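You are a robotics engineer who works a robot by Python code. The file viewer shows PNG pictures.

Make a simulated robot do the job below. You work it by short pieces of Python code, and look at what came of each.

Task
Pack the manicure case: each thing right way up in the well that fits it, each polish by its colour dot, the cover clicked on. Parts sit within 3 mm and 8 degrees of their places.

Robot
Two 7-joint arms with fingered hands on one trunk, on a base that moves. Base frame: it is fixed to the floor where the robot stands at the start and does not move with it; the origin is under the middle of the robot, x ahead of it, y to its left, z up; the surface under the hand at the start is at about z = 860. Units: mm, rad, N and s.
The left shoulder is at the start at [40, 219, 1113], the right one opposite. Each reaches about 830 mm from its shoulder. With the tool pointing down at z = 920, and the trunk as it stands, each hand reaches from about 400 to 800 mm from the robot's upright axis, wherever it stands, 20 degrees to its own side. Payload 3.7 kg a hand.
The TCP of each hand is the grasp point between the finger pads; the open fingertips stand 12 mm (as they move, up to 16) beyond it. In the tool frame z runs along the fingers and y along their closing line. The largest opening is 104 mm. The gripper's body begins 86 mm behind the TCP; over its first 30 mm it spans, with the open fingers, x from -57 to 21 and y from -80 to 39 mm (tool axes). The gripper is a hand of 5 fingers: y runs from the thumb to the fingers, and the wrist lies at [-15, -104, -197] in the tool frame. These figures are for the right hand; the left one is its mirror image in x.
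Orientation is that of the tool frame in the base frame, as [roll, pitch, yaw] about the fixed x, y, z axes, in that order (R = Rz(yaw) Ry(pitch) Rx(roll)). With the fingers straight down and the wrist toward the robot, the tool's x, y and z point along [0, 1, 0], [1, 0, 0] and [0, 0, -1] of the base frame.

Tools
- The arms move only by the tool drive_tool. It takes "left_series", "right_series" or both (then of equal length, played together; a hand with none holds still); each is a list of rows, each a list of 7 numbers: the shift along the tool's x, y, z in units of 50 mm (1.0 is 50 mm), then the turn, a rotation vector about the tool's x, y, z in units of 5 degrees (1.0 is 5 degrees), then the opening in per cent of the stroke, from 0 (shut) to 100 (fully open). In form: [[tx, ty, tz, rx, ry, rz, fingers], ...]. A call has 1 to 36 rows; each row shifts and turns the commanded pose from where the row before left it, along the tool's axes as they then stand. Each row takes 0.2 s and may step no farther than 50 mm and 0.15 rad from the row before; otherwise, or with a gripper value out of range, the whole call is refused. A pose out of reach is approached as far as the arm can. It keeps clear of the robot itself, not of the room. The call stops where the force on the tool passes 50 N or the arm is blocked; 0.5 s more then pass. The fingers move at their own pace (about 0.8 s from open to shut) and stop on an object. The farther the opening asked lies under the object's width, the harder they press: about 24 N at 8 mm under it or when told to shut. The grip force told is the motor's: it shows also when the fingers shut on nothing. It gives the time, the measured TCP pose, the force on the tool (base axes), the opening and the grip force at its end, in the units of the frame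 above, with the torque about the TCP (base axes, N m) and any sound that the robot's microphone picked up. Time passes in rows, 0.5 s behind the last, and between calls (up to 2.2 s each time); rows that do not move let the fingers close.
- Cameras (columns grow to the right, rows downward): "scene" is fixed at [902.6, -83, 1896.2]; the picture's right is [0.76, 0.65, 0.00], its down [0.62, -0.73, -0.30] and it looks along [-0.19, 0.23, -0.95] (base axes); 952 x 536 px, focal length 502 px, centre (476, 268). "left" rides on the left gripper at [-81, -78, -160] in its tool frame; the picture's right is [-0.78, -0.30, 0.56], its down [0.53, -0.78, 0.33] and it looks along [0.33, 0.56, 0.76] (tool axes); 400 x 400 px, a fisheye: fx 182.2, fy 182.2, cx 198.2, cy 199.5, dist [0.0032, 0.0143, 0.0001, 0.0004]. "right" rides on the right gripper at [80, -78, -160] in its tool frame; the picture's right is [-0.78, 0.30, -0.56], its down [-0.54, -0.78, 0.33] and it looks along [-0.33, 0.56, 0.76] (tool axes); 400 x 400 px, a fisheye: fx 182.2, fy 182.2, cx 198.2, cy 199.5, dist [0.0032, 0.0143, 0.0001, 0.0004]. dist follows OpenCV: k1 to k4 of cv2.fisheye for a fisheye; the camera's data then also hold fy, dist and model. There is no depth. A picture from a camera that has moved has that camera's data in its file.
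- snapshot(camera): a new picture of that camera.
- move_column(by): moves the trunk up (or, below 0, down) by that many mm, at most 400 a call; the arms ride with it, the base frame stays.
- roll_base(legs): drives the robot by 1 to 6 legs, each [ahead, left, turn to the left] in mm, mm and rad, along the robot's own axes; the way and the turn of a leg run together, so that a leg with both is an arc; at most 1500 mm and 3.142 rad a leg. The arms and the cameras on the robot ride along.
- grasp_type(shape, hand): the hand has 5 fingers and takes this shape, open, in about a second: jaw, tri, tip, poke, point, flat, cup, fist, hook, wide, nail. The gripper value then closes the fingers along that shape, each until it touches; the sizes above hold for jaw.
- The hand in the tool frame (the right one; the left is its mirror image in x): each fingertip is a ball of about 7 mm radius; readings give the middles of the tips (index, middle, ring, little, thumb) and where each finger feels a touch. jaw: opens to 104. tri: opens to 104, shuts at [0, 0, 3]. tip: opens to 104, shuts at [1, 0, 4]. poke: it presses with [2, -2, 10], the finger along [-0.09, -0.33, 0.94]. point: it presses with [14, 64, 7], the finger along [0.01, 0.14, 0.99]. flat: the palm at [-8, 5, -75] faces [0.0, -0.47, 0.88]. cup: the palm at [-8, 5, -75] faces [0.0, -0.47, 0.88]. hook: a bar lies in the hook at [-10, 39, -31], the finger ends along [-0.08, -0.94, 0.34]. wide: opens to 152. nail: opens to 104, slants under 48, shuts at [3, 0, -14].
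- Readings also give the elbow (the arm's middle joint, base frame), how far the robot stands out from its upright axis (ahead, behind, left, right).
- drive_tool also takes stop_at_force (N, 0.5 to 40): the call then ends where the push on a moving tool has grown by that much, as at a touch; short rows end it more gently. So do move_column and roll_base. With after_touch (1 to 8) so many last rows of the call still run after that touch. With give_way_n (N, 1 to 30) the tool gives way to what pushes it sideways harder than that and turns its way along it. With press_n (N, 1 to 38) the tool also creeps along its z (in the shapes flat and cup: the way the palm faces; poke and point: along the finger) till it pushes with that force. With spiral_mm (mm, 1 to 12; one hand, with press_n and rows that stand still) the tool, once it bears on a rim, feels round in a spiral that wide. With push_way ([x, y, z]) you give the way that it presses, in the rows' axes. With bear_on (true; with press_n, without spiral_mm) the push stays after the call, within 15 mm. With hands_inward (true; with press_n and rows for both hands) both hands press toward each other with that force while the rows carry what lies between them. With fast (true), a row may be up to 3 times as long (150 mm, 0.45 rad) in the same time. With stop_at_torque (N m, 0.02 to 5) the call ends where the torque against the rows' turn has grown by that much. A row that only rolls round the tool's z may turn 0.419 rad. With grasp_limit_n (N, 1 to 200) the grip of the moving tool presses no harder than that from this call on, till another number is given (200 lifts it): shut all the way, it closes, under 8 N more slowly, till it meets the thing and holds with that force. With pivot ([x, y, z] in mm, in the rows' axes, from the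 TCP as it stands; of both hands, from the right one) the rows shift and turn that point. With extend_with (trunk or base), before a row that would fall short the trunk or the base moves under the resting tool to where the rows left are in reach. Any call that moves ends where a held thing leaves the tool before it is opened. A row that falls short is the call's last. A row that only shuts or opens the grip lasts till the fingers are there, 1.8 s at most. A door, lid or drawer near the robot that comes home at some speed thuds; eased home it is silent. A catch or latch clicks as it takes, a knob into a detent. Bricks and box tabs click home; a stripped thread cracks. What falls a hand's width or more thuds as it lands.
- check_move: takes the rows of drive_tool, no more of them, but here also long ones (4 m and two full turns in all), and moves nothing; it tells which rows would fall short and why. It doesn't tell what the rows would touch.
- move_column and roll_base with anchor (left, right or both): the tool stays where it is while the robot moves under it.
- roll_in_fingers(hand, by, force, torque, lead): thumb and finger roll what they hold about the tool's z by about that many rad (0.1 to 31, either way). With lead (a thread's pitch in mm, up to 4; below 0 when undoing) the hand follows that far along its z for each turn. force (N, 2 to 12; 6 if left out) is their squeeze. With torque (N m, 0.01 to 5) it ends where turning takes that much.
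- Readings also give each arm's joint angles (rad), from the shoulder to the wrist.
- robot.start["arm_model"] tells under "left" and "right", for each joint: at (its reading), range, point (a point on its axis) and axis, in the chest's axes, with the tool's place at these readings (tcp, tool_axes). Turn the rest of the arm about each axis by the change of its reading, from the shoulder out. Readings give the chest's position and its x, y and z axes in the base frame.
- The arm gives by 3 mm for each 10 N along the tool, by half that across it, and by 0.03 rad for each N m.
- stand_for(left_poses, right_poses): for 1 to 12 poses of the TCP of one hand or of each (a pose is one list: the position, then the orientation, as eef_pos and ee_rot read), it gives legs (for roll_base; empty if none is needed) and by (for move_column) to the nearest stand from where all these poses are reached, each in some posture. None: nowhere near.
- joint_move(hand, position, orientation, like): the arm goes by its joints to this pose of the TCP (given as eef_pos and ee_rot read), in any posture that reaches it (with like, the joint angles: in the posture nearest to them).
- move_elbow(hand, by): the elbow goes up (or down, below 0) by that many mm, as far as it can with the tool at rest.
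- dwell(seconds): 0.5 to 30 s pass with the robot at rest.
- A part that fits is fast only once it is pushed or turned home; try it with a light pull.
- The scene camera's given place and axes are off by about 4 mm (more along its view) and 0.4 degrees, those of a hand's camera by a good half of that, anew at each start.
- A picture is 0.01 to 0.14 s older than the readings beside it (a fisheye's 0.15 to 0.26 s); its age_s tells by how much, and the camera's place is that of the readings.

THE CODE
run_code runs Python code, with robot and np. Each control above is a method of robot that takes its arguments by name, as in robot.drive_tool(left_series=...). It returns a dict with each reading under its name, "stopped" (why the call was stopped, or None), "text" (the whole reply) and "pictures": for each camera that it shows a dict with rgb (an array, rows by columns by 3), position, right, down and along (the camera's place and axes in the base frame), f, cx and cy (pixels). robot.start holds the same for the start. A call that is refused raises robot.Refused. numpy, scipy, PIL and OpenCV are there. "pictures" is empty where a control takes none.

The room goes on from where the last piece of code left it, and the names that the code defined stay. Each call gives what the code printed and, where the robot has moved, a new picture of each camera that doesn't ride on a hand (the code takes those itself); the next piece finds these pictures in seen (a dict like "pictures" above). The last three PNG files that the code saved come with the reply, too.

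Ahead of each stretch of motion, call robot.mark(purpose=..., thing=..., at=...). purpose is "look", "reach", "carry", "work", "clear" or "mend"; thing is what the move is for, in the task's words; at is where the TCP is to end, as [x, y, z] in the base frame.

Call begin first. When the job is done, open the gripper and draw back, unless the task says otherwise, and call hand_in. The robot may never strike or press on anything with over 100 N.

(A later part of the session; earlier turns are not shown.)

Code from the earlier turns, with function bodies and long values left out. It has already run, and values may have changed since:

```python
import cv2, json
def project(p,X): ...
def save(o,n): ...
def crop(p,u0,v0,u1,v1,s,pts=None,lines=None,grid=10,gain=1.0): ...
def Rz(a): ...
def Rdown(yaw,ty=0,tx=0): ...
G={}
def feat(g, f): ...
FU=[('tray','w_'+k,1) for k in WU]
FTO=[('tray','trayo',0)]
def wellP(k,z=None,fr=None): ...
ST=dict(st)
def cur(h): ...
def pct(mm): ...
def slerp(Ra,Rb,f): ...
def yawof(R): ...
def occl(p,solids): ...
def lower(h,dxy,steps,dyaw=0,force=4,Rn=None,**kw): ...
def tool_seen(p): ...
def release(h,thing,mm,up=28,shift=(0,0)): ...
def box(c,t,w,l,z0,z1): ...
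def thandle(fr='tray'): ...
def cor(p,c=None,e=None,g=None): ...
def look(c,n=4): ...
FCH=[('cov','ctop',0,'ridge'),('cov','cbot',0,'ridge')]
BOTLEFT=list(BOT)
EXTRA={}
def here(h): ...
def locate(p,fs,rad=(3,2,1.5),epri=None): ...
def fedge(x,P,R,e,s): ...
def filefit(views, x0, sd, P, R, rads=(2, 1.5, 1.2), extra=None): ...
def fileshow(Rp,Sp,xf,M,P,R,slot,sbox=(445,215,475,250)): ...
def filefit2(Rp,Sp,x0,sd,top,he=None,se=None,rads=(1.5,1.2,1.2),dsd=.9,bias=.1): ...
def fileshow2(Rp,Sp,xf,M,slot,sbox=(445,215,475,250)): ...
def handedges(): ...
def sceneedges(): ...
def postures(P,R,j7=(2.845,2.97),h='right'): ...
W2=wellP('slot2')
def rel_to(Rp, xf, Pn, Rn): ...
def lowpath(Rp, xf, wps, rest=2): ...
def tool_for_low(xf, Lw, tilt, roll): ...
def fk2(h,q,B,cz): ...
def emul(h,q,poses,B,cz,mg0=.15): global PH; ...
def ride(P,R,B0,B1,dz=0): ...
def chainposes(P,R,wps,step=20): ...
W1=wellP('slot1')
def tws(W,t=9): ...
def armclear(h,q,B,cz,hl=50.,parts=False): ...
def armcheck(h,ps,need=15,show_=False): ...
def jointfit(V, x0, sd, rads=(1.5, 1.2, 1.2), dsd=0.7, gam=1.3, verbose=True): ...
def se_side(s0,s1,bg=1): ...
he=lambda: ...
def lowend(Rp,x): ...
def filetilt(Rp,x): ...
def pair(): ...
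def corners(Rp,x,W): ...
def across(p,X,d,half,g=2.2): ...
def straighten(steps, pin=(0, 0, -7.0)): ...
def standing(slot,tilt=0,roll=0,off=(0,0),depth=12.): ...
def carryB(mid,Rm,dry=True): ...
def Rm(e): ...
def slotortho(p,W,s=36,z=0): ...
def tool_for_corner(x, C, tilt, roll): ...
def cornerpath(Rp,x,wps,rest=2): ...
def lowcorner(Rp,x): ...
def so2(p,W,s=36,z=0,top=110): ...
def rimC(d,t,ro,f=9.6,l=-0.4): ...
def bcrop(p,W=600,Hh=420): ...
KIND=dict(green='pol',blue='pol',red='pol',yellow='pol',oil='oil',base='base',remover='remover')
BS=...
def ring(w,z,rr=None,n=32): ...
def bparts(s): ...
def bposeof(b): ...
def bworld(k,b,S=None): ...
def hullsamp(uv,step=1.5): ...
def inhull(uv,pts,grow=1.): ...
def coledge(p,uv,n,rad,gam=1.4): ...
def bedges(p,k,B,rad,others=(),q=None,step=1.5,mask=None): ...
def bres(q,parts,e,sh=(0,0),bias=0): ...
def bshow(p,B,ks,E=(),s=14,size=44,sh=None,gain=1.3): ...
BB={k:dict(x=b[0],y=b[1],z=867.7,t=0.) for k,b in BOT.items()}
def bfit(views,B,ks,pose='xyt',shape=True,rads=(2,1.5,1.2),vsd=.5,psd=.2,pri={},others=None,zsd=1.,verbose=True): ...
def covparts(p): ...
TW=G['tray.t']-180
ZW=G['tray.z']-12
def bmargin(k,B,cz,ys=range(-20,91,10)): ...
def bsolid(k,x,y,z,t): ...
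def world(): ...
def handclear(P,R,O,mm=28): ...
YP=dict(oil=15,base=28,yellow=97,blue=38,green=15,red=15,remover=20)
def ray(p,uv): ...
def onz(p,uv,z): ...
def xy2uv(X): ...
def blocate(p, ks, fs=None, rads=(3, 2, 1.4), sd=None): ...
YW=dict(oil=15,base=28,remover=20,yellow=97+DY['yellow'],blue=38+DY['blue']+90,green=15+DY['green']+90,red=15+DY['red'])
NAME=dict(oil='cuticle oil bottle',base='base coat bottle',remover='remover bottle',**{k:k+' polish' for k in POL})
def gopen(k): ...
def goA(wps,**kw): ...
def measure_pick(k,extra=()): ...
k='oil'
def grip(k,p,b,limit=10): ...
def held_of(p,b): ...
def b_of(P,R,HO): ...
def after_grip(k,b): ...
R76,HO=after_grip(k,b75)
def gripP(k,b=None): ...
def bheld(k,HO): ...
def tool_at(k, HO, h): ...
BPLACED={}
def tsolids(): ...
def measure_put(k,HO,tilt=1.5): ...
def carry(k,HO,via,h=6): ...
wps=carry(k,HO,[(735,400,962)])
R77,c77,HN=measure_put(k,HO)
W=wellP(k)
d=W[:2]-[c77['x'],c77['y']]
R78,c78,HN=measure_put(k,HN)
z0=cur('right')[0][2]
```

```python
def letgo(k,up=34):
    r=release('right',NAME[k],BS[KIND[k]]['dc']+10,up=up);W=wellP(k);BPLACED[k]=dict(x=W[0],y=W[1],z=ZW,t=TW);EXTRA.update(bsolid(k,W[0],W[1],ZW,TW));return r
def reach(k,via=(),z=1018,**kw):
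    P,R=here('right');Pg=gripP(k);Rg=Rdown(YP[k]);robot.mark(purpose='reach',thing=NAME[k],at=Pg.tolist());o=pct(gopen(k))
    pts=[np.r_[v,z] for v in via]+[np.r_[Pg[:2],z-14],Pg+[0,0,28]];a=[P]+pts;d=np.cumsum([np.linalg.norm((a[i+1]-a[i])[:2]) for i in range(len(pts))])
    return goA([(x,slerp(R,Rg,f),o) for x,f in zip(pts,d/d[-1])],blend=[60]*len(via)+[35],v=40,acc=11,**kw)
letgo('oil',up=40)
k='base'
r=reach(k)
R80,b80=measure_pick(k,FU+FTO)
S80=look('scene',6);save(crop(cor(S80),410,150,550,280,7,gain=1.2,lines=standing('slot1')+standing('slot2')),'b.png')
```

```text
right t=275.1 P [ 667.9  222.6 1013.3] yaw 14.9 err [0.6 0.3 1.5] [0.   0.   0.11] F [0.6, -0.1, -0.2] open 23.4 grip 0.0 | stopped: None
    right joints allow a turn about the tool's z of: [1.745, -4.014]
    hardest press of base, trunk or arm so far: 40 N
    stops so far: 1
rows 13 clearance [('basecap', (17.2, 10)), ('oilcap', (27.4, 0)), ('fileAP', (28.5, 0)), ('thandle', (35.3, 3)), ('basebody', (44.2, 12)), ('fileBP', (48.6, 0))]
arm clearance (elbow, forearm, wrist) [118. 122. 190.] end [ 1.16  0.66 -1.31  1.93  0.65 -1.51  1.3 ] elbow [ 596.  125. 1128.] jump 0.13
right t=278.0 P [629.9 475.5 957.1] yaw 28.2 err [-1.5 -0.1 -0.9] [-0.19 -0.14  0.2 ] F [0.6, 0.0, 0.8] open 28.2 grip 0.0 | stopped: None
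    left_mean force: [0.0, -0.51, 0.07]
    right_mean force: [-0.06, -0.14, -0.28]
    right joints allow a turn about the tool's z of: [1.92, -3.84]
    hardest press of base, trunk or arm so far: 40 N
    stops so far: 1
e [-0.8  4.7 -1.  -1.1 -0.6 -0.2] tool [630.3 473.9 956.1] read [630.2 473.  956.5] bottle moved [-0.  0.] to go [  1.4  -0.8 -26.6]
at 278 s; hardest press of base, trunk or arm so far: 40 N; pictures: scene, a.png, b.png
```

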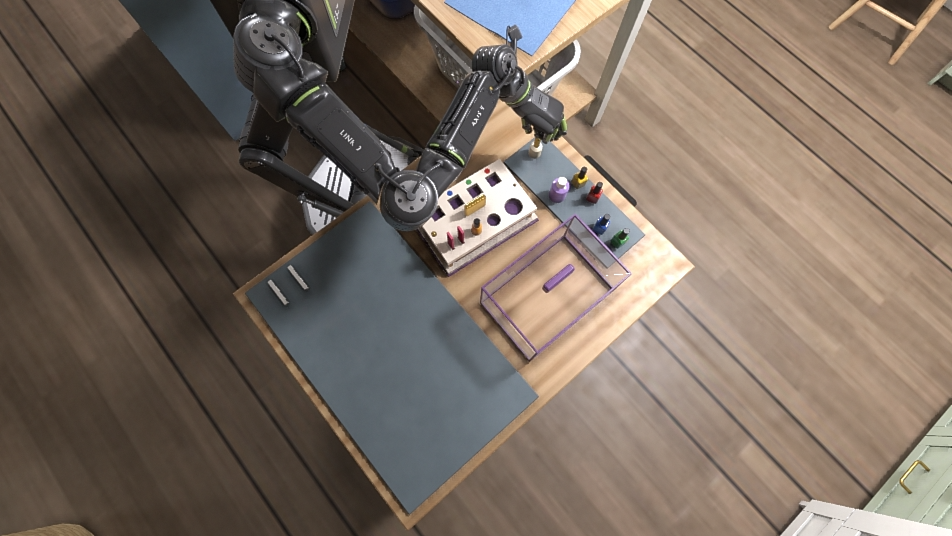

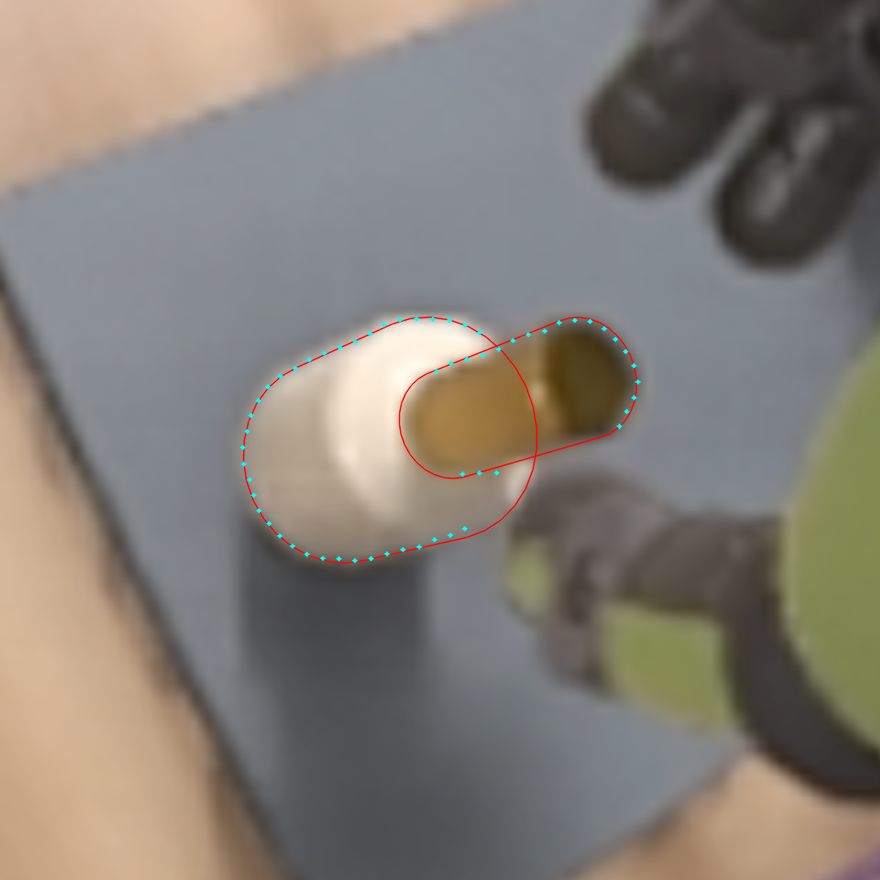

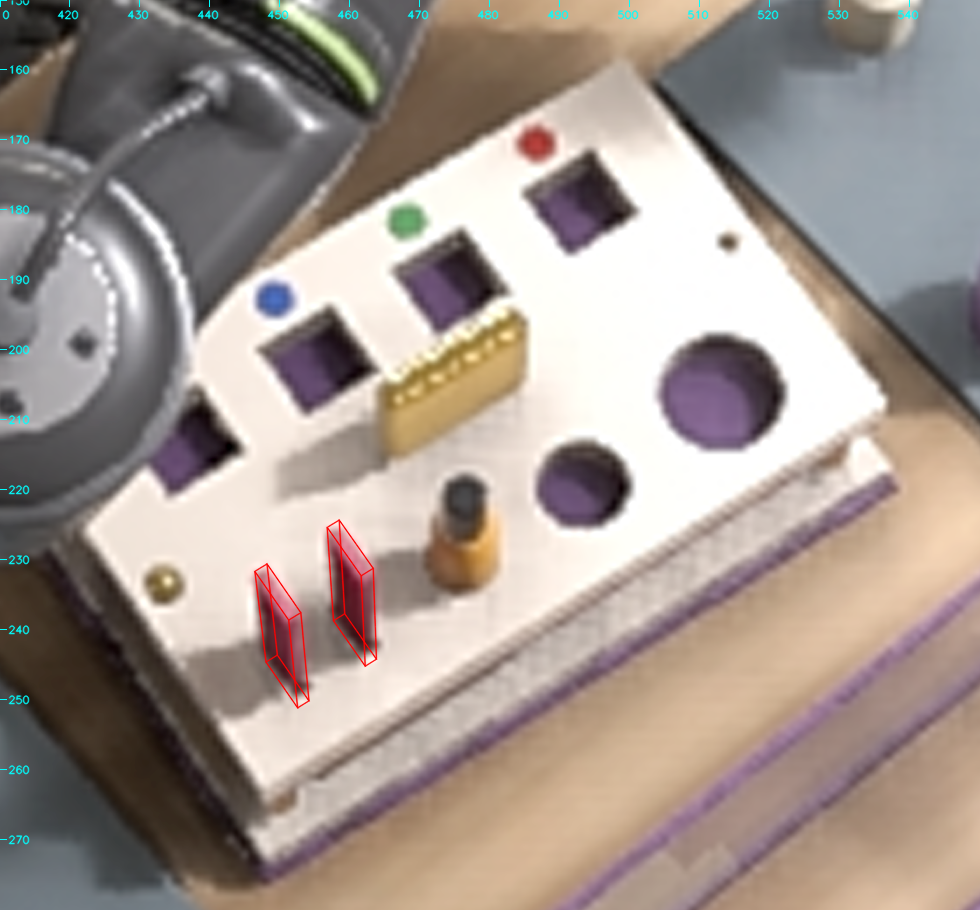

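```python
r=grip(k,R80,b80,limit=8)
def after_grip(k,b,fs=None):
    p=look('right');near=[n for n in BOTLEFT if n!=k and np.hypot(BB[n]['x']-BB[k]['x'],BB[n]['y']-BB[k]['y'])<140]
    if near or fs: occl(p,tsolids());blocate(p,near,fs,sd=np.array([2,2,2,1.2,1.2,1.2]))
    B2={n:dict(BB[n]) for n in BOTLEFT};B2[k]=dict(b,a=0.,b=0.);E,_=bfit([p],B2,[k],pose='xyabt',shape=False,zsd=.01,vsd=.01,psd=.01,pri=dict(x=1.5,y=1.5,a=1.5,b=1.5,t=3),verbose=True)
    HO=held_of(p,B2[k]);top=HO[0]+HO[1]@[0,0,BS[KIND[k]]['H']];print('tool',tool_seen(p)[0].round(1),'read',here('right')[0].round(1),'in hand: bottom',HO[0].round(1),'top',top.round(1),'touch',ST.get('right_touch'))
    save(bshow(p,B2,[k],E[0],s=11,size=80)[0],'a.png');return p,HO
R81,HO=after_grip(k,b80,FU+FTO)
```

```text
right t=281.3 P [631.1 473.7 930. ] yaw 28.1 err [-0.2 -1.  -0.4] [ 0.26 -0.14 -0.02] F [-0.6, 1.0, 0.8] open 4.3 grip 6.1 | stopped: None
    left_mean force: [0.0, -0.06, -0.2]
    right_mean force: [-0.14, 0.3, 0.3]
    right_touch: [[4.1, 4.3, 4.0], [-5.6, 4.8, 4.2], -, -, [0.2, -7.0, 3.3]]
    right joints allow a turn about the tool's z of: [1.92, -3.665]
    hardest press of base, trunk or arm so far: 40 N
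    stops so far: 1
   tips [[9.3, 6.0, 4.1], [-9.6, 8.8, 5.3], [-24.9, -6.3, -63.1], [-36.2, -6.6, -69.3], [1.0, -11.5, 3.5]]
base x=631.3(0.3) y=473.7(0.2) a=0.4(0.6) b=0.0(1.4) z=869.9
bias [-0.01  0.  ] view shifts [[-0.0, -0.0]] pts 33 median 0.12
tool [631.4 474.2 930.8] read [631.4 471.2 929.4] in hand: bottom [-0.6 -0.4 60.8] top [-0.8 -0.5 -4.7] touch [[4.1, 4.3, 4.0], [-5.6, 4.8, 4.2], None, None, [0.2, -7.0, 3.3]]
at 281 s; hardest press of base, trunk or arm so far: 40 N; pictures: scene, a.png
```

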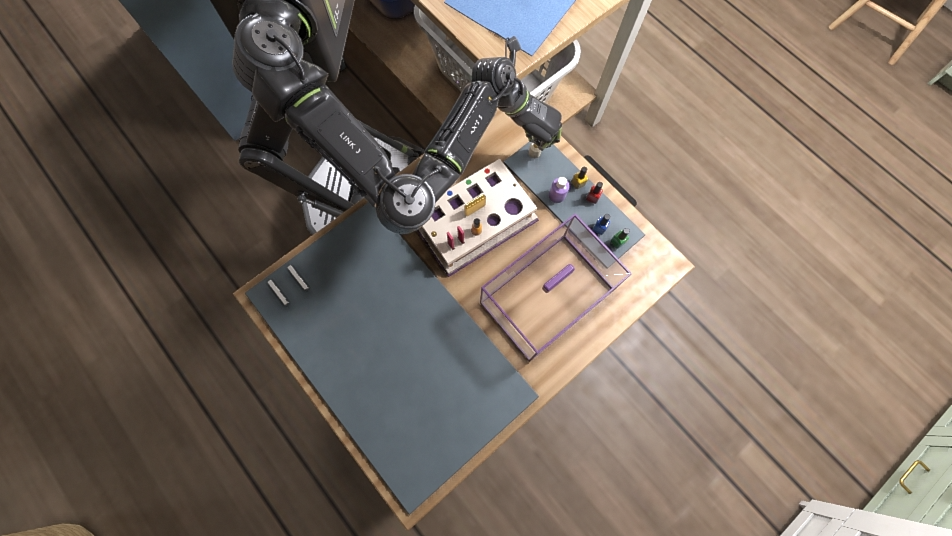

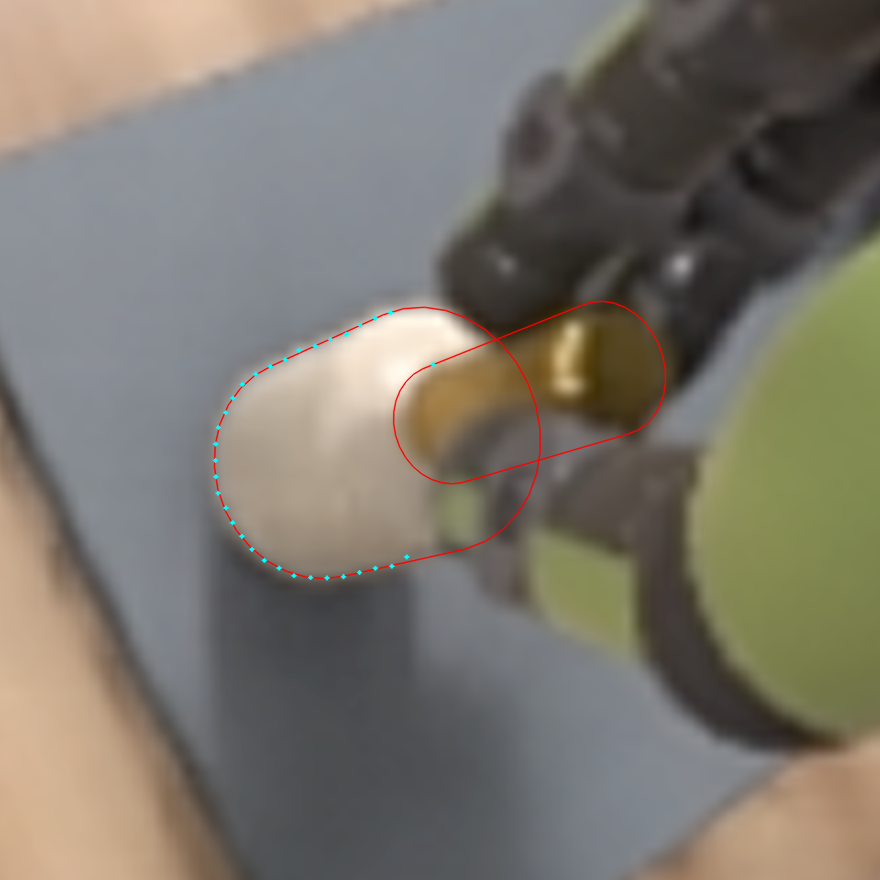

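```python
wps=carry(k,HO,[(668,350,955)])
r=goA(wps,hp=bheld(k,HO),blend=[25,60,14],v=34,acc=8,kw=dict(grasp_limit_n=6.5));print(ST['right_fingertips'])
R82,c82,HN=measure_put(k,HO)
```

```text
rows 15 clearance [('held-tray', (6.0, 14)), ('held-thandle', (18.3, 10)), ('held-oilbody', (20.6, 14)), ('held-oilcap', (23.7, 12)), ('held-post6', (26.6, 8)), ('oilcap', (28.4, 12))]
arm clearance (elbow, forearm, wrist) [114. 110. 169.] end [ 1.05  1.38 -1.15  2.22  0.9  -1.19  1.03] elbow [ 526.  -79. 1196.] jump 0.12
right t=285.0 P [678.7 267.5 991.7] yaw 27.6 err [ 1.2 -0.7  0. ] [-0.21  0.1  -0.37] F [0.3, -0.6, -0.6] open 3.1 grip 4.6 | stopped: None
    left_mean force: [0.01, 0.1, 0.14]
    right_mean force: [0.14, 0.31, -0.1]
    right_touch: [[4.8, 4.0, 4.0], [-6.6, 5.2, 5.4], -, -, [-0.8, -7.0, 3.9]]
    right joints allow a turn about the tool's z of: [1.92, -3.84]
    hardest press of base, trunk or arm so far: 40 N
    stops so far: 1
[[8.9, 6.6, 4.8], [-8.5, 10.2, 4.8], [-24.8, -5.5, -63.6], [-37.1, -6.1, -69.4], [-1.0, -13.3, 2.9]]
base x=677.3(0.3) y=263.5(0.2) a=-1.4(0.6) b=0.6(1.4) z=930.4
bias [-0.07  0.  ] view shifts [[-0.0, 0.0]] pts 33 median 0.27
e [-1.5  1.6  3.3  0.  -0.8 -1.3] tool [678.2 265.7 991.2] read [679.  265.  991.1] | grip model: bottom [678.1 264.6] t -0.6 | in hand now [-1.3 -1.6 60.8] top [-0.5 -0.4 -4.6]
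to go [0.49 1.24] turn 0.0 above rim 6.2 touch [[4.8, 4.0, 4.0], [-6.6, 5.2, 5.4], None, None, [-0.8, -7.0, 3.9]]
at 285 s; hardest press of base, trunk or arm so far: 40 N; pictures: scene, a.png
```

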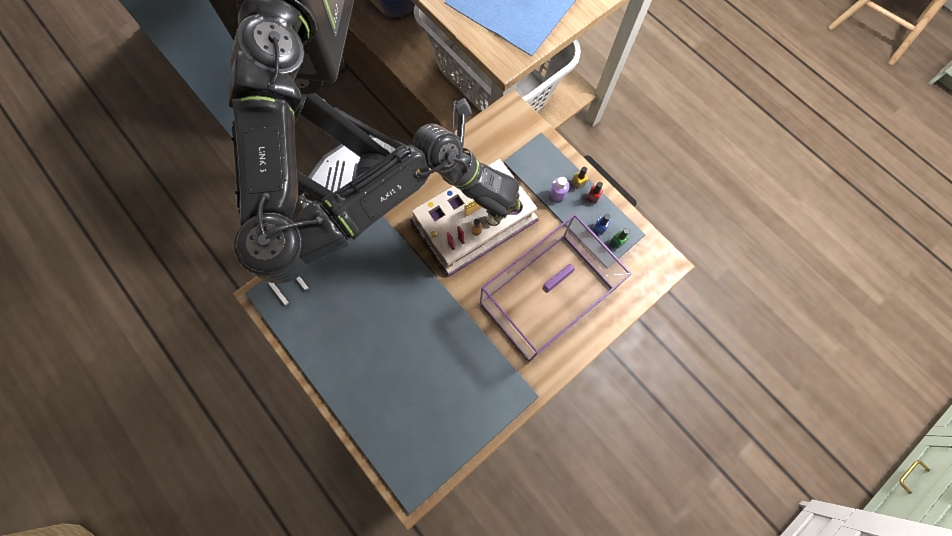

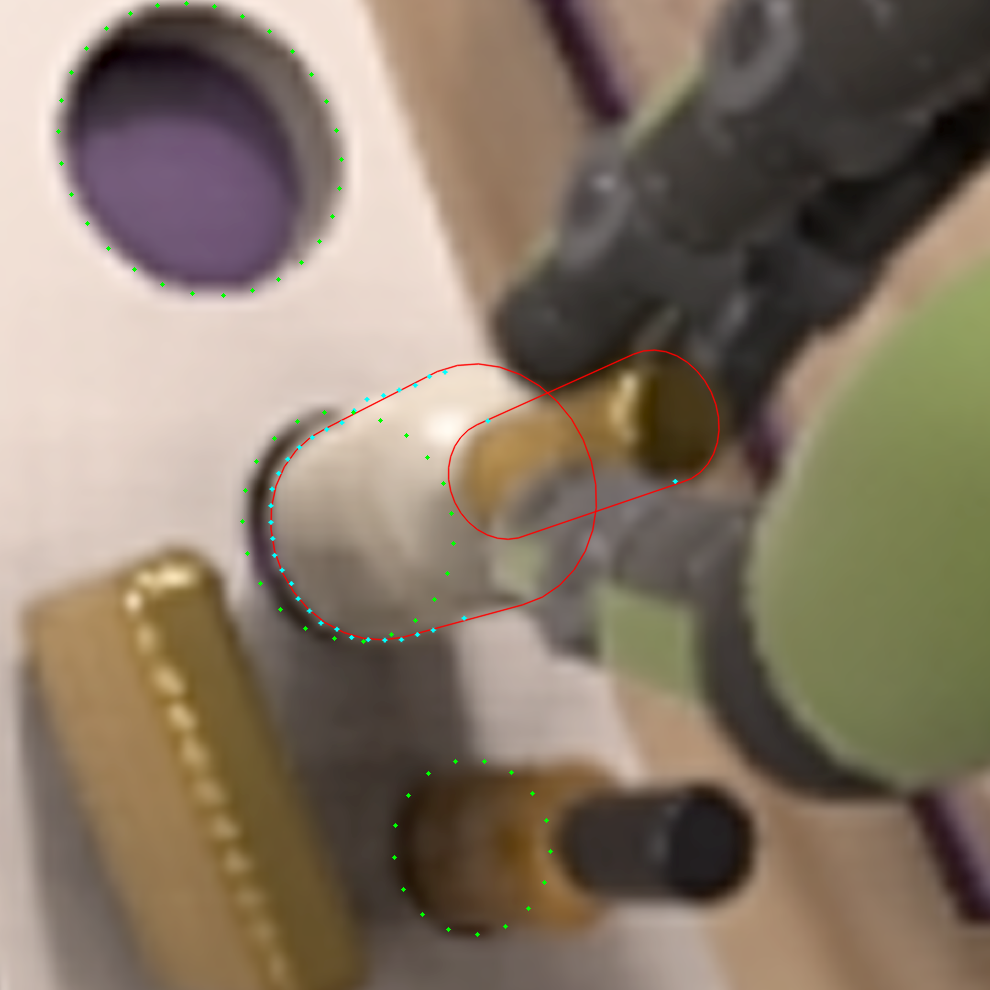

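```python
def settle(k,p,c,steps,force=2.5,ft=.8,off=(0,0),**kw):
    # centre, level and square the held bottle while going down by steps
    Ps,Rs=tool_seen(p);X,Rb=bposeof(c);t=TW+90*np.round((c['t']-TW)/90) if KIND[k]=='pol' else c['t']
    D=bposeof(dict(c,a=c['a']*(1-ft),b=c['b']*(1-ft),t=t))[1]@Rb.T;Pn=np.r_[wellP(k)[:2]+off,X[2]]+D@(Ps-X);z0=cur('right')[0][2]
    r=lower('right',(Pn-Ps)[:2],steps,force=force,Rn=D@cur('right')[1],**kw);print('went down %.1f'%(z0-cur('right')[0][2]));return r
r=settle(k,R82,c82,[1.4,1.6,0.])
R83,c83,HN=measure_put(k,HN)
```

```text
right t=286.0 P [678.3 268.5 987.8] yaw 27.7 err [-0.4  1.  -0.9] [-0.19  0.08  0.05] F [-1.2, 0.3, 0.2] open 3.1 grip 4.6 | stopped: None
    left_mean force: [0.2, 0.19, 0.52]
    right_mean force: [0.19, 0.2, -0.78]
    right_touch: [[3.3, 4.0, 3.9], [-7.1, 4.8, 4.6], -, -, [-1.0, -7.6, 3.4]]
    right joints allow a turn about the tool's z of: [1.92, -3.84]
    hardest press of base, trunk or arm so far: 40 N
    stops so far: 1
went down 3.9
base x=675.9(0.3) y=266.6(0.3) a=-0.0(0.7) b=-0.5(1.4) z=927.0
bias [0.06 0.  ] view shifts [[-0.0, 0.0]] pts 32 median 0.58
e [-0.8  1.3  3.1 -1.4 -0.3 -0.4] tool [677.4 267.1 987.9] read [678.6 266.  987.2] | grip model: bottom [676.9 265.9] t -0.6 | in hand now [-0.3 -2.2 60.8] top [ 0.6 -2.1 -4.7]
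to go [ 1.96 -1.84] turn 0.0 above rim 2.8 touch [[3.3, 4.0, 3.9], [-7.1, 4.8, 4.6], None, None, [-1.0, -7.6, 3.4]]
at 286 s; hardest press of base, trunk or arm so far: 40 N; pictures: scene, a.png
```

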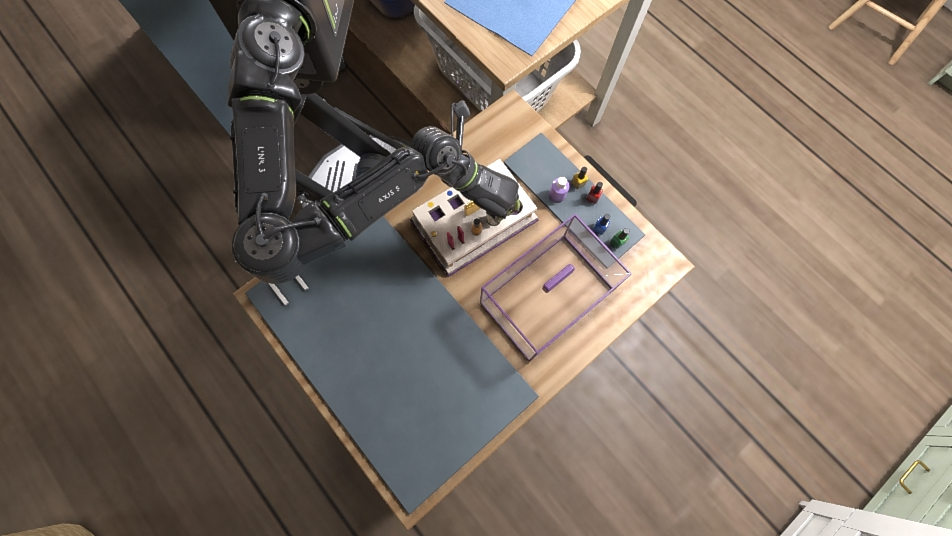

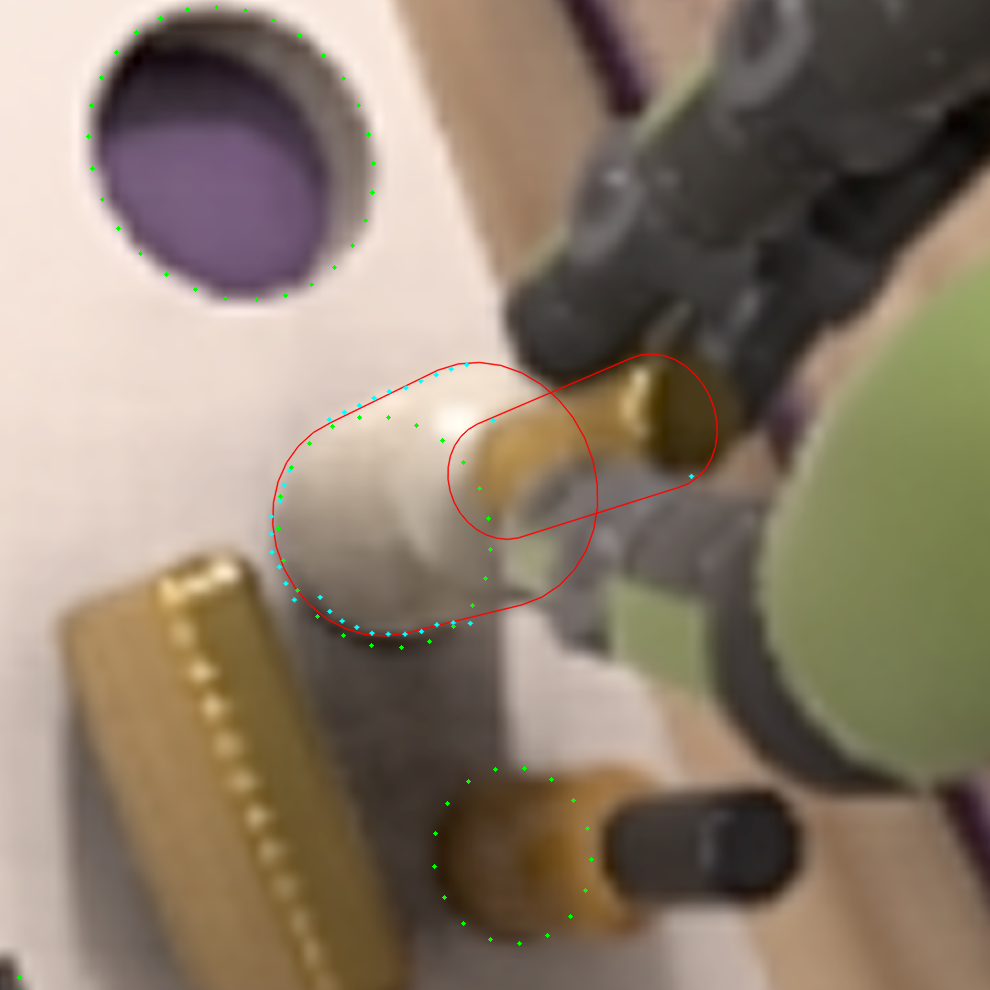

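```python
HN=held_of(R82,c82);P,R=tool_seen(R83);c83=b_of(P,R,HN);print({a:round(b,2) for a,b in c83.items()},(wellP(k)[:2]-[c83['x'],c83['y']]).round(2))
save(np.hstack([bshow(R82,{k:c82},[k],s=14,size=60)[0],bshow(R83,{k:c83},[k],s=14,size=60)[0]]),'a.png')
```

```text
{'x': np.float64(676.88), 'y': np.float64(265.95), 'z': np.float64(927.04), 'a': np.float64(-0.38), 'b': np.float64(0.34), 't': np.float64(-0.58)} [ 0.93 -1.23]
at 286 s; hardest press of base, trunk or arm so far: 40 N; pictures: a.png
```

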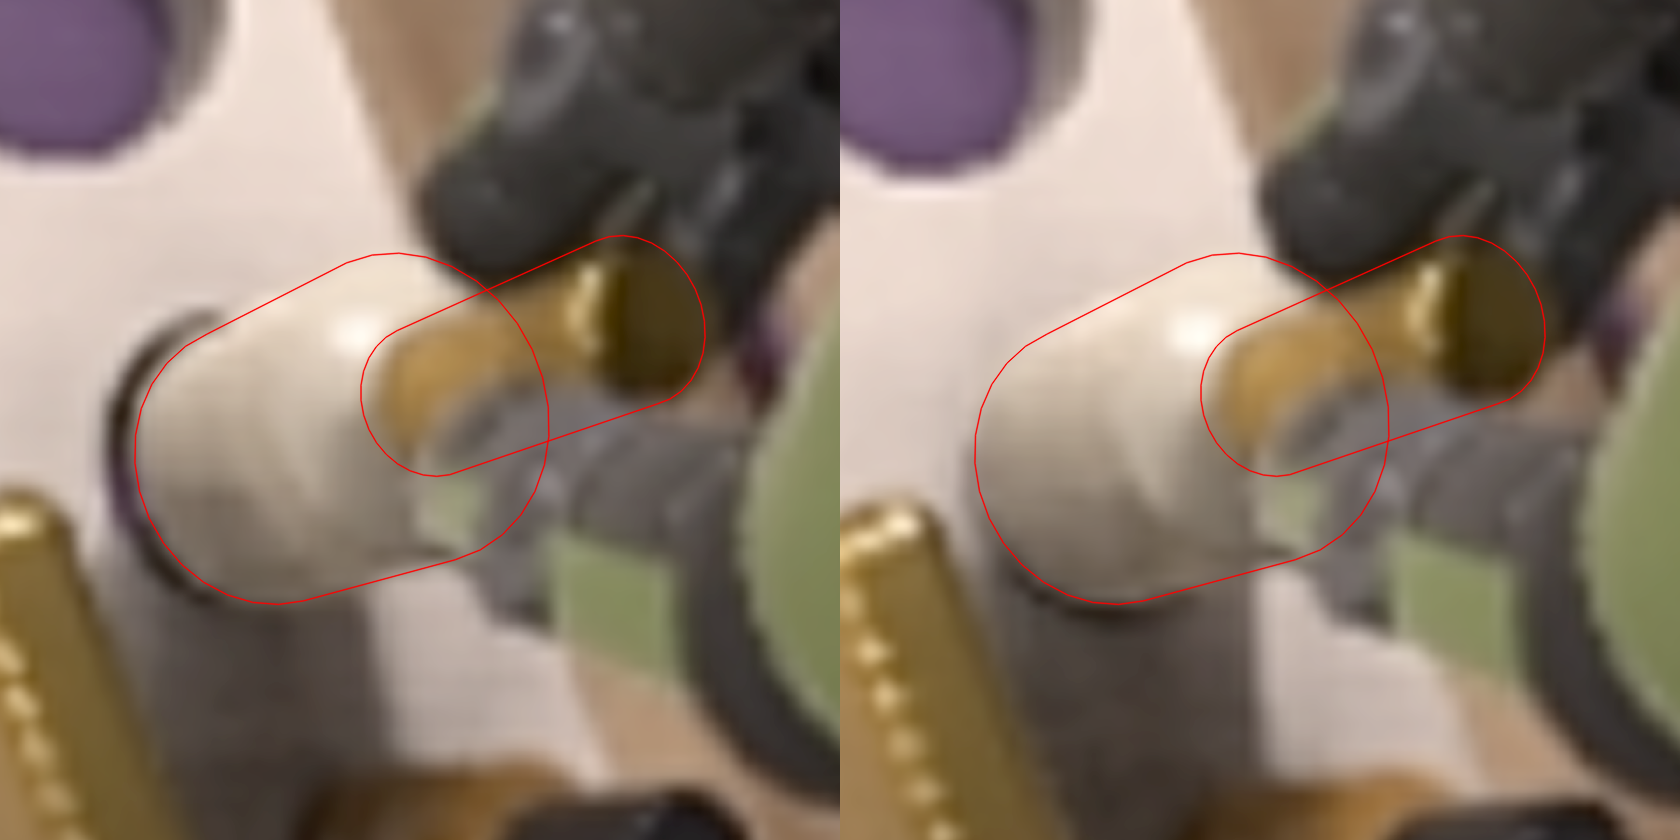

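```python
z0=cur('right')[0][2]
r=lower('right',[1.1,-1.5],[0.2,0.6,1.2,1.8,2.5,3,3,2,1.2,1.0],force=2.5)
print('went down %.1f'%(z0-cur('right')[0][2]))
def check_in(k,HO):
    p=look('right');P,R=tool_seen(p);occl(p,tsolids()+bworld(k,b_of(P,R,HO)));p['e']=locate(p,FU+FTO+FCH)['e'];P,R=tool_seen(p);c=b_of(P,R,HO);W=wellP(k)
    print('by grip model: to go',(W[:2]-[c['x'],c['y']]).round(2),'above rim %.1f'%(c['z']-W[2]),'tilt %.1f %.1f'%(c['a'],c['b']),'turn %.1f'%((TW-c['t']+45)%90-45),'read',here('right')[0].round(1),'seen',P.round(1))
    q=cor(p);im=bshow(p,{k:c},[k],s=11,size=90)[0];U=np.vstack([project(q,X) for X in bworld(k,c)]);o=(U.min(0)+U.max(0))/2-45
    for f in FU:
        for u in project(q,feat(G,f)[0]): cv2.circle(im,tuple(((u-o)*11-.5).round().astype(int)),2,(0,255,0),-1)
    save(im,'a.png');return p,c
R84,c84=check_in(k,HN)
```

```text
right t=288.8 P [680.4 267.8 973.4] yaw 27.7 err [1.  0.8 2.1] [-0.05  0.1   0.  ] F [0.5, -0.7, 0.4] open 3.1 grip 4.7 | stopped: stopped in row 11 (right hand): the force on the tool changed by as much as was asked; the commanded pose now lies on the row's line, as far along as the tool got
    right_touch: [[4.0, 4.7, 3.5], [-5.5, 4.8, 5.3], -, -, [-1.0, -6.6, 2.5]]
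    right joints allow a turn about the tool's z of: [1.92, -3.665]
    hardest press of base, trunk or arm so far: 40 N
    stops so far: 1
    stopped in row 11 (right hand): the force on the tool changed by as much as was asked; the commanded pose now lies on the row's line, as far along as the tool got
went down 14.4
by grip model: to go [-0.6  -0.61] above rim -11.7 tilt -0.4 0.4 turn -15.7 read [680.7 265.3 972.8] seen [679.  266.5 973.4]
at 289 s; hardest press of base, trunk or arm so far: 40 N; pictures: scene, a.png
```

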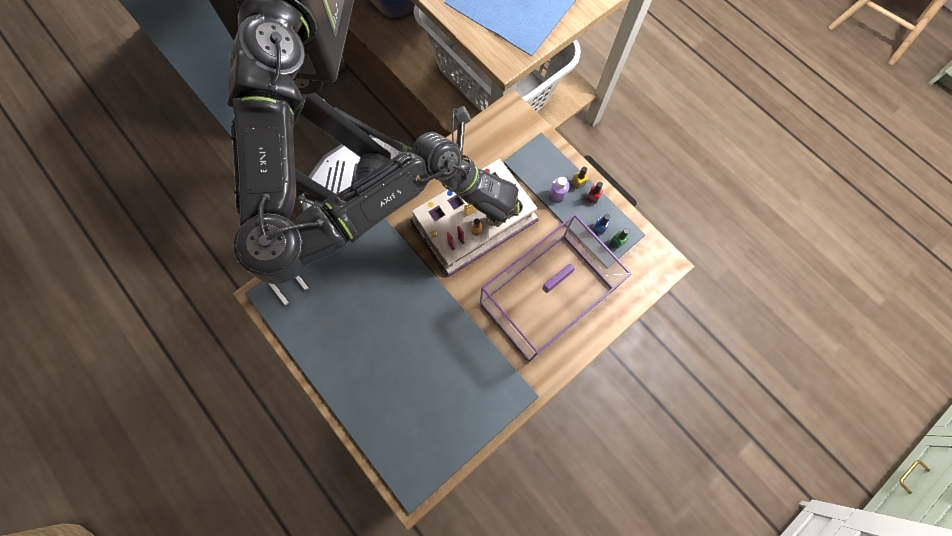

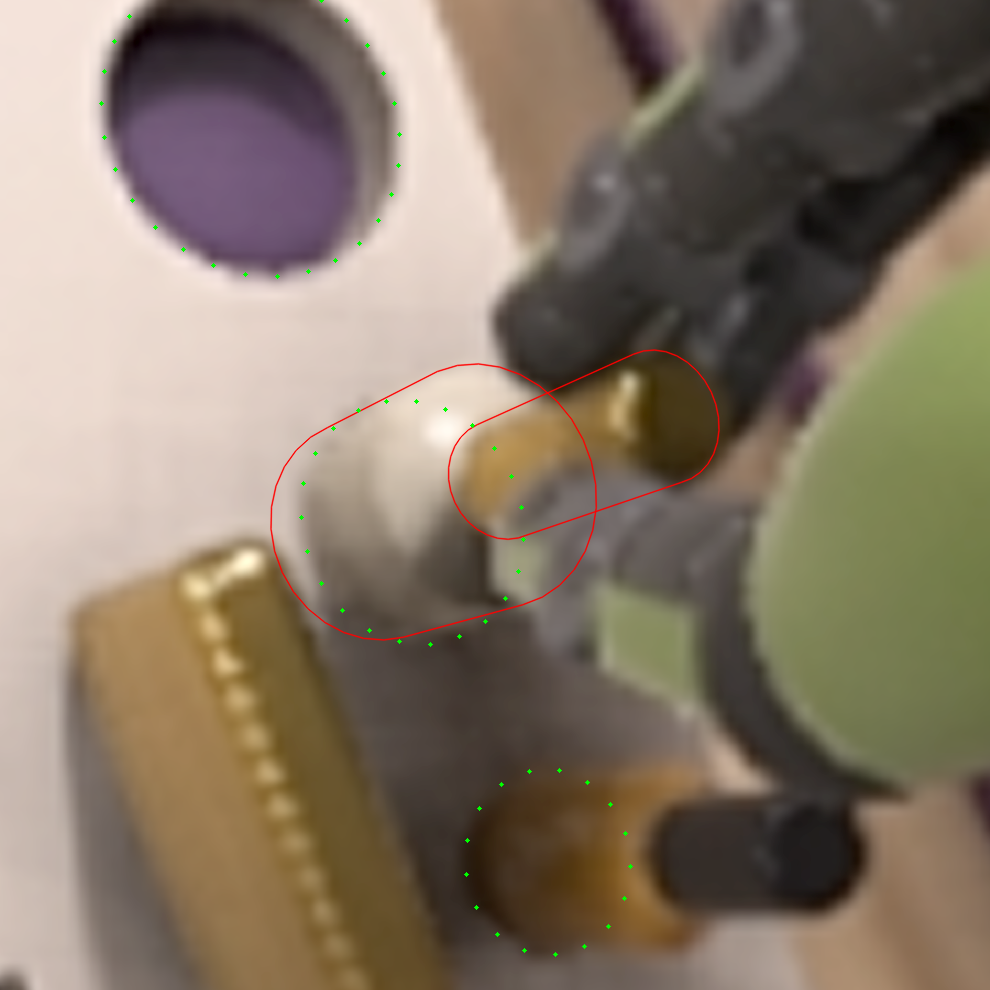

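```python
letgo('base',up=36)
k='yellow'
r=reach(k,z=1012)
R85,b85=measure_pick(k)
print(ST['right_fingertips'],ST['right_joint angles'])
```

```text
right t=290.9 P [ 679.7  266.9 1007.9] yaw 27.7 err [-0.7 -0.9 -1.5] [ 0.05 -0.1  -0.  ] F [-0.3, 0.8, 0.0] open 23.2 grip 0.1 | stopped: None
    right joints allow a turn about the tool's z of: [2.094, -3.665]
    hardest press of base, trunk or arm so far: 40 N
    stops so far: 1
rows 15 clearance [('yellowcap', (17.2, 12)), ('basecap', (18.9, 1)), ('removercap', (26.0, 12)), ('removerbody', (31.6, 14)), ('oilcap', (32.3, 0)), ('redcap', (36.7, 14))]
arm clearance (elbow, forearm, wrist) [117. 117. 118.] end [ 1.2   0.59 -1.06  1.05  1.6  -1.19 -0.8 ] elbow [ 599.  148. 1137.] jump 0.21
right t=294.3 P [754.3 479.8 959.9] yaw 96.9 err [0.3 0.8 1.5] [ 0.42  0.17 -0.09] F [-0.2, -0.4, -0.1] open 27.9 grip 0.0 | stopped: None
    left_mean force: [-0.18, 0.01, 0.28]
    right_mean force: [0.14, 0.04, 0.18]
    right joints allow a turn about the tool's z of: [2.967, -0.524]
    hardest press of base, trunk or arm so far: 40 N
    stops so far: 1
e [-1.2 -0.5  3.5  0.9 -3.2  2.3] tool [754.5 480.1 959.4] read [754.6 477.3 959.3] bottle moved [0.2 0. ] to go [ -0.   -3.6 -29.6]
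[[8.4, 21.8, 4.2], [-9.4, 20.7, 4.2], [-25.1, -7.1, -56.1], [-37.0, -7.3, -62.5], [0.1, -21.8, 3.6]] [1.204, 0.597, -1.072, 1.052, 1.625, -1.18, -0.806]
at 294 s; hardest press of base, trunk or arm so far: 40 N; pictures: scene, a.png
```

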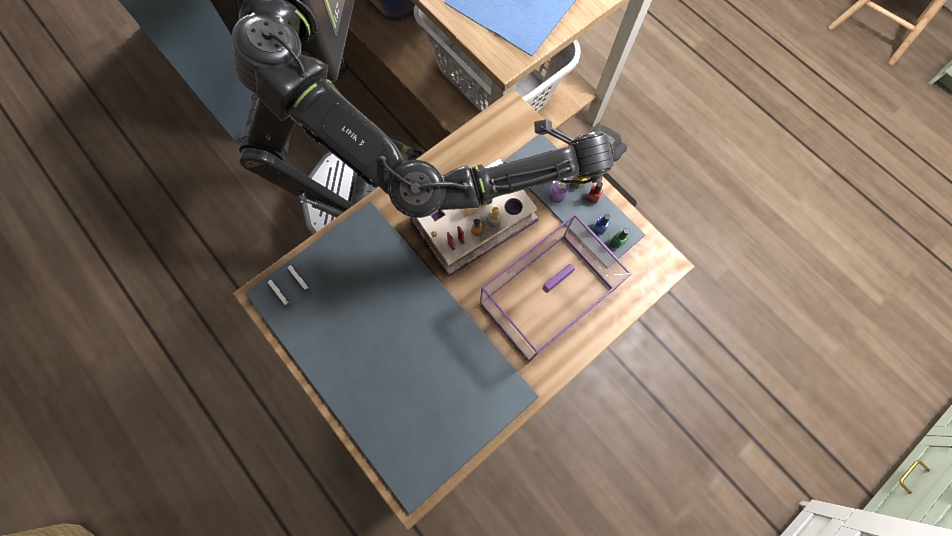

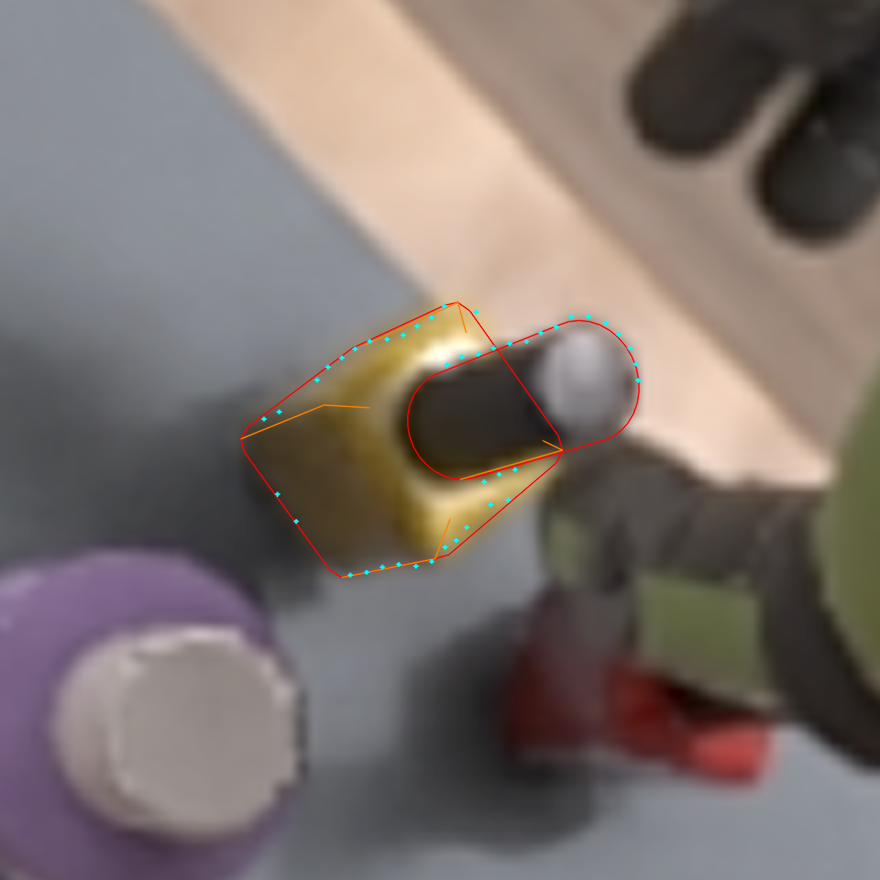

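```python
r=grip(k,R85,b85,limit=7)
R86,HO=after_grip(k,b85)
```

```text
right t=297.0 P [753.8 477.2 929.3] yaw 97.5 err [-0.5  1.  -1. ] [-0.12  0.11  0.33] F [-0.6, 0.3, 0.2] open 5.5 grip 5.1 | stopped: None
    left_mean force: [-0.05, -0.15, -0.07]
    right_mean force: [-0.1, 0.09, 0.25]
    right_touch: [[4.9, 4.4, 3.9], [-4.9, 4.8, 5.6], -, -, [0.7, -8.0, 2.8]]
    right joints allow a turn about the tool's z of: [2.967, -0.524]
    hardest press of base, trunk or arm so far: 40 N
    stops so far: 1
   tips [[8.2, 8.4, 3.4], [-8.6, 7.8, 3.8], [-24.9, -7.7, -61.6], [-35.9, -7.6, -67.1], [-0.7, -12.9, 2.8]]
yellow x=756.1(0.4) y=474.7(0.6) a=-0.8(1.3) b=-2.1(1.0) t=-22.3(1.7) z=870.4
bias [-0.09  0.  ] view shifts [[0.0, 0.0]] pts 28 median 0.51
tool [754.8 476.3 928.7] read [754.1 474.7 928.7] in hand: bottom [-1.3 -1.6 58.3] top [ 1.2 -0.6 -7.1] touch [[4.9, 4.4, 3.9], [-4.9, 4.8, 5.6], None, None, [0.7, -8.0, 2.8]]
at 297 s; hardest press of base, trunk or arm so far: 40 N; pictures: scene, a.png
```

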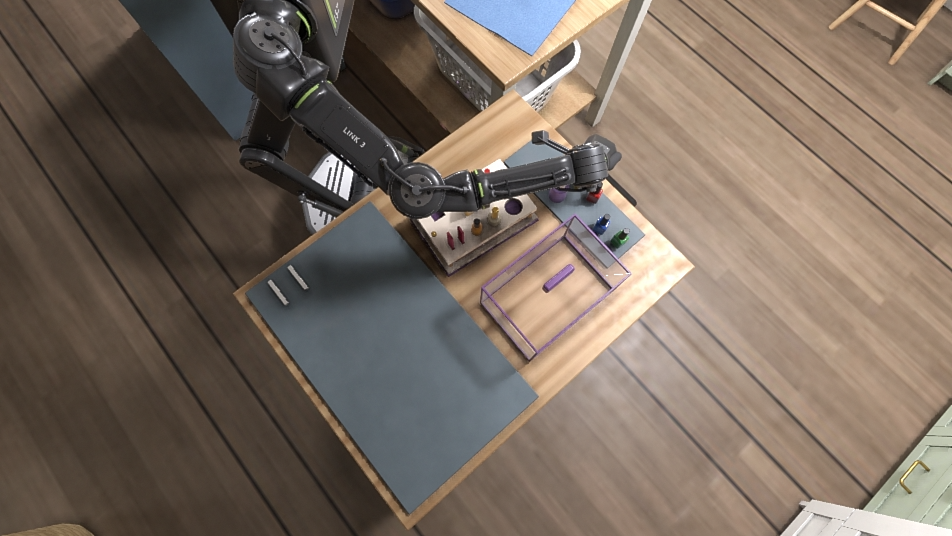

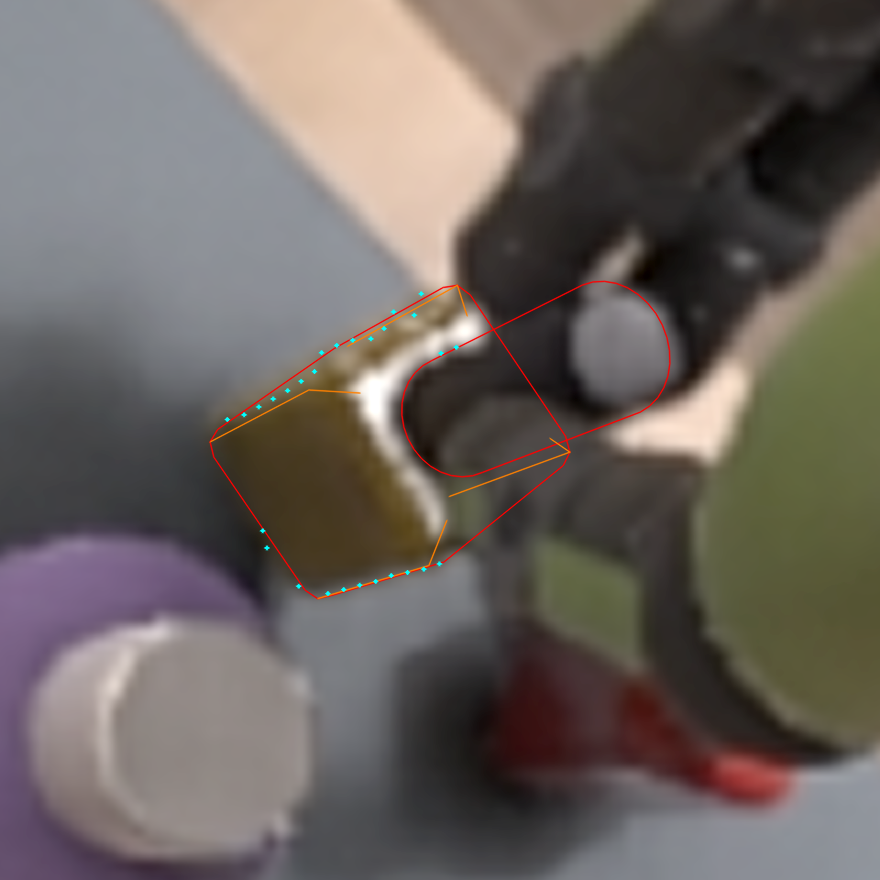

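```python
def upright_HO(k,p,b,HO):
    P,R=tool_seen(p);T=[t for t in ST['right_touch'] if t is not None];c=np.array([(T[0][0]+T[1][0])/4+T[-1][0]/2,(T[-1][1]+6.7+(T[0][1]+T[1][1])/2-4.9)/2]);X=P+R@np.r_[c,4.]
    return held_of(p,dict(x=X[0],y=X[1],z=b['z'],t=b['t']))
def carry(k,HO,via,h=5.5,side=0.):
    BOTLEFT.remove(k) if k in BOTLEFT else None
    P,R=here('right');Pw,Rw=tool_at(k,HO,h);robot.mark(purpose='carry',thing=NAME[k],at=(Pw-[0,0,h+12]).tolist());zb=HO[0][2];Pw=Pw+Rw@np.array([.716,-.698,0])*side
    pts=[np.r_[P[:2],via[0][2]+zb-4]]+[np.r_[v[:2],v[2]+zb] for v in via]+[np.r_[Pw[:2],max(via[-1][2]+zb-10,Pw[2]+16)],Pw];d=np.r_[0,np.cumsum([np.linalg.norm((pts[i+1]-pts[i])[:2]) for i in range(len(pts)-1)])]
    return [(x,slerp(R,Rw,f),0) for x,f in zip(pts,d/d[-1])]
HO=upright_HO(k,R86,b85,HO);print(HO[0].round(1))
wps=carry(k,HO,[(630,385,960)],side=6)
r=goA(wps,hp=bheld(k,HO),blend=[22,70,14],v=38,acc=9);print(ST['right_fingertips'],ST['right_joint angles'])
R87,c87,HN=measure_put(k,HO)
```

```text
[ 0.2 -0.6 58.3]
rows 18 clearance [('held-tray', (5.5, 15)), ('held-redbody', (17.8, 2)), ('held-removercap', (18.3, 5)), ('held-thandle', (20.0, 11)), ('removercap', (20.6, 0)), ('removerbody', (21.5, 0))]
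arm clearance (elbow, forearm, wrist) [110. 104.  95.] end [ 1.    1.74 -1.23  2.17  2.05 -0.9  -0.95] elbow [ 450. -140. 1254.] jump 0.20
right t=300.8 P [571.1 195.7 989.4] yaw 100.7 err [-2.6 -1.2  0.7] [-0.32 -0.08 -0.31] F [0.1, -0.6, -1.3] open 6.9 grip 4.4 | stopped: None
    left_mean force: [0.25, -0.36, 0.3]
    right_mean force: [0.01, 0.1, -0.55]
    right_touch: [[4.7, 3.6, 4.2], [-5.2, 4.8, 3.5], -, -, [-0.8, -7.0, 2.4]]
    right joints allow a turn about the tool's z of: [0.524, -2.967]
    hardest press of base, trunk or arm so far: 40 N
    stops so far: 1
[[9.6, 8.6, 4.2], [-8.6, 7.8, 3.8], [-25.4, -5.3, -64.1], [-37.5, -6.5, -68.4], [0.7, -13.0, 2.1]] [0.86, 1.763, -1.098, 2.182, 2.072, -0.876, -0.96]
yellow x=571.9(0.3) y=193.0(0.3) a=-1.1(1.3) b=-2.3(0.9) t=-19.7(1.0) z=932.7
bias [-0.06  0.  ] view shifts [[0.0, 0.0]] pts 28 median 0.33
e [ 2.1  1.3 -1.2  0.9 -1.7  0.4] tool [571.2 195.3 991.1] read [571.4 193.2 988.8] | grip model: bottom [571.2 194.1] t -16.6 | in hand now [-0.3 -1.9 58.3] top [ 2.1 -0.7 -7.1]
to go [5.31 5.4 ] turn 3.4 above rim 8.5 touch [[4.7, 3.6, 4.2], [-5.2, 4.8, 3.5], None, None, [-0.8, -7.0, 2.4]]
at 301 s; hardest press of base, trunk or arm so far: 40 N; pictures: scene, a.png
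```

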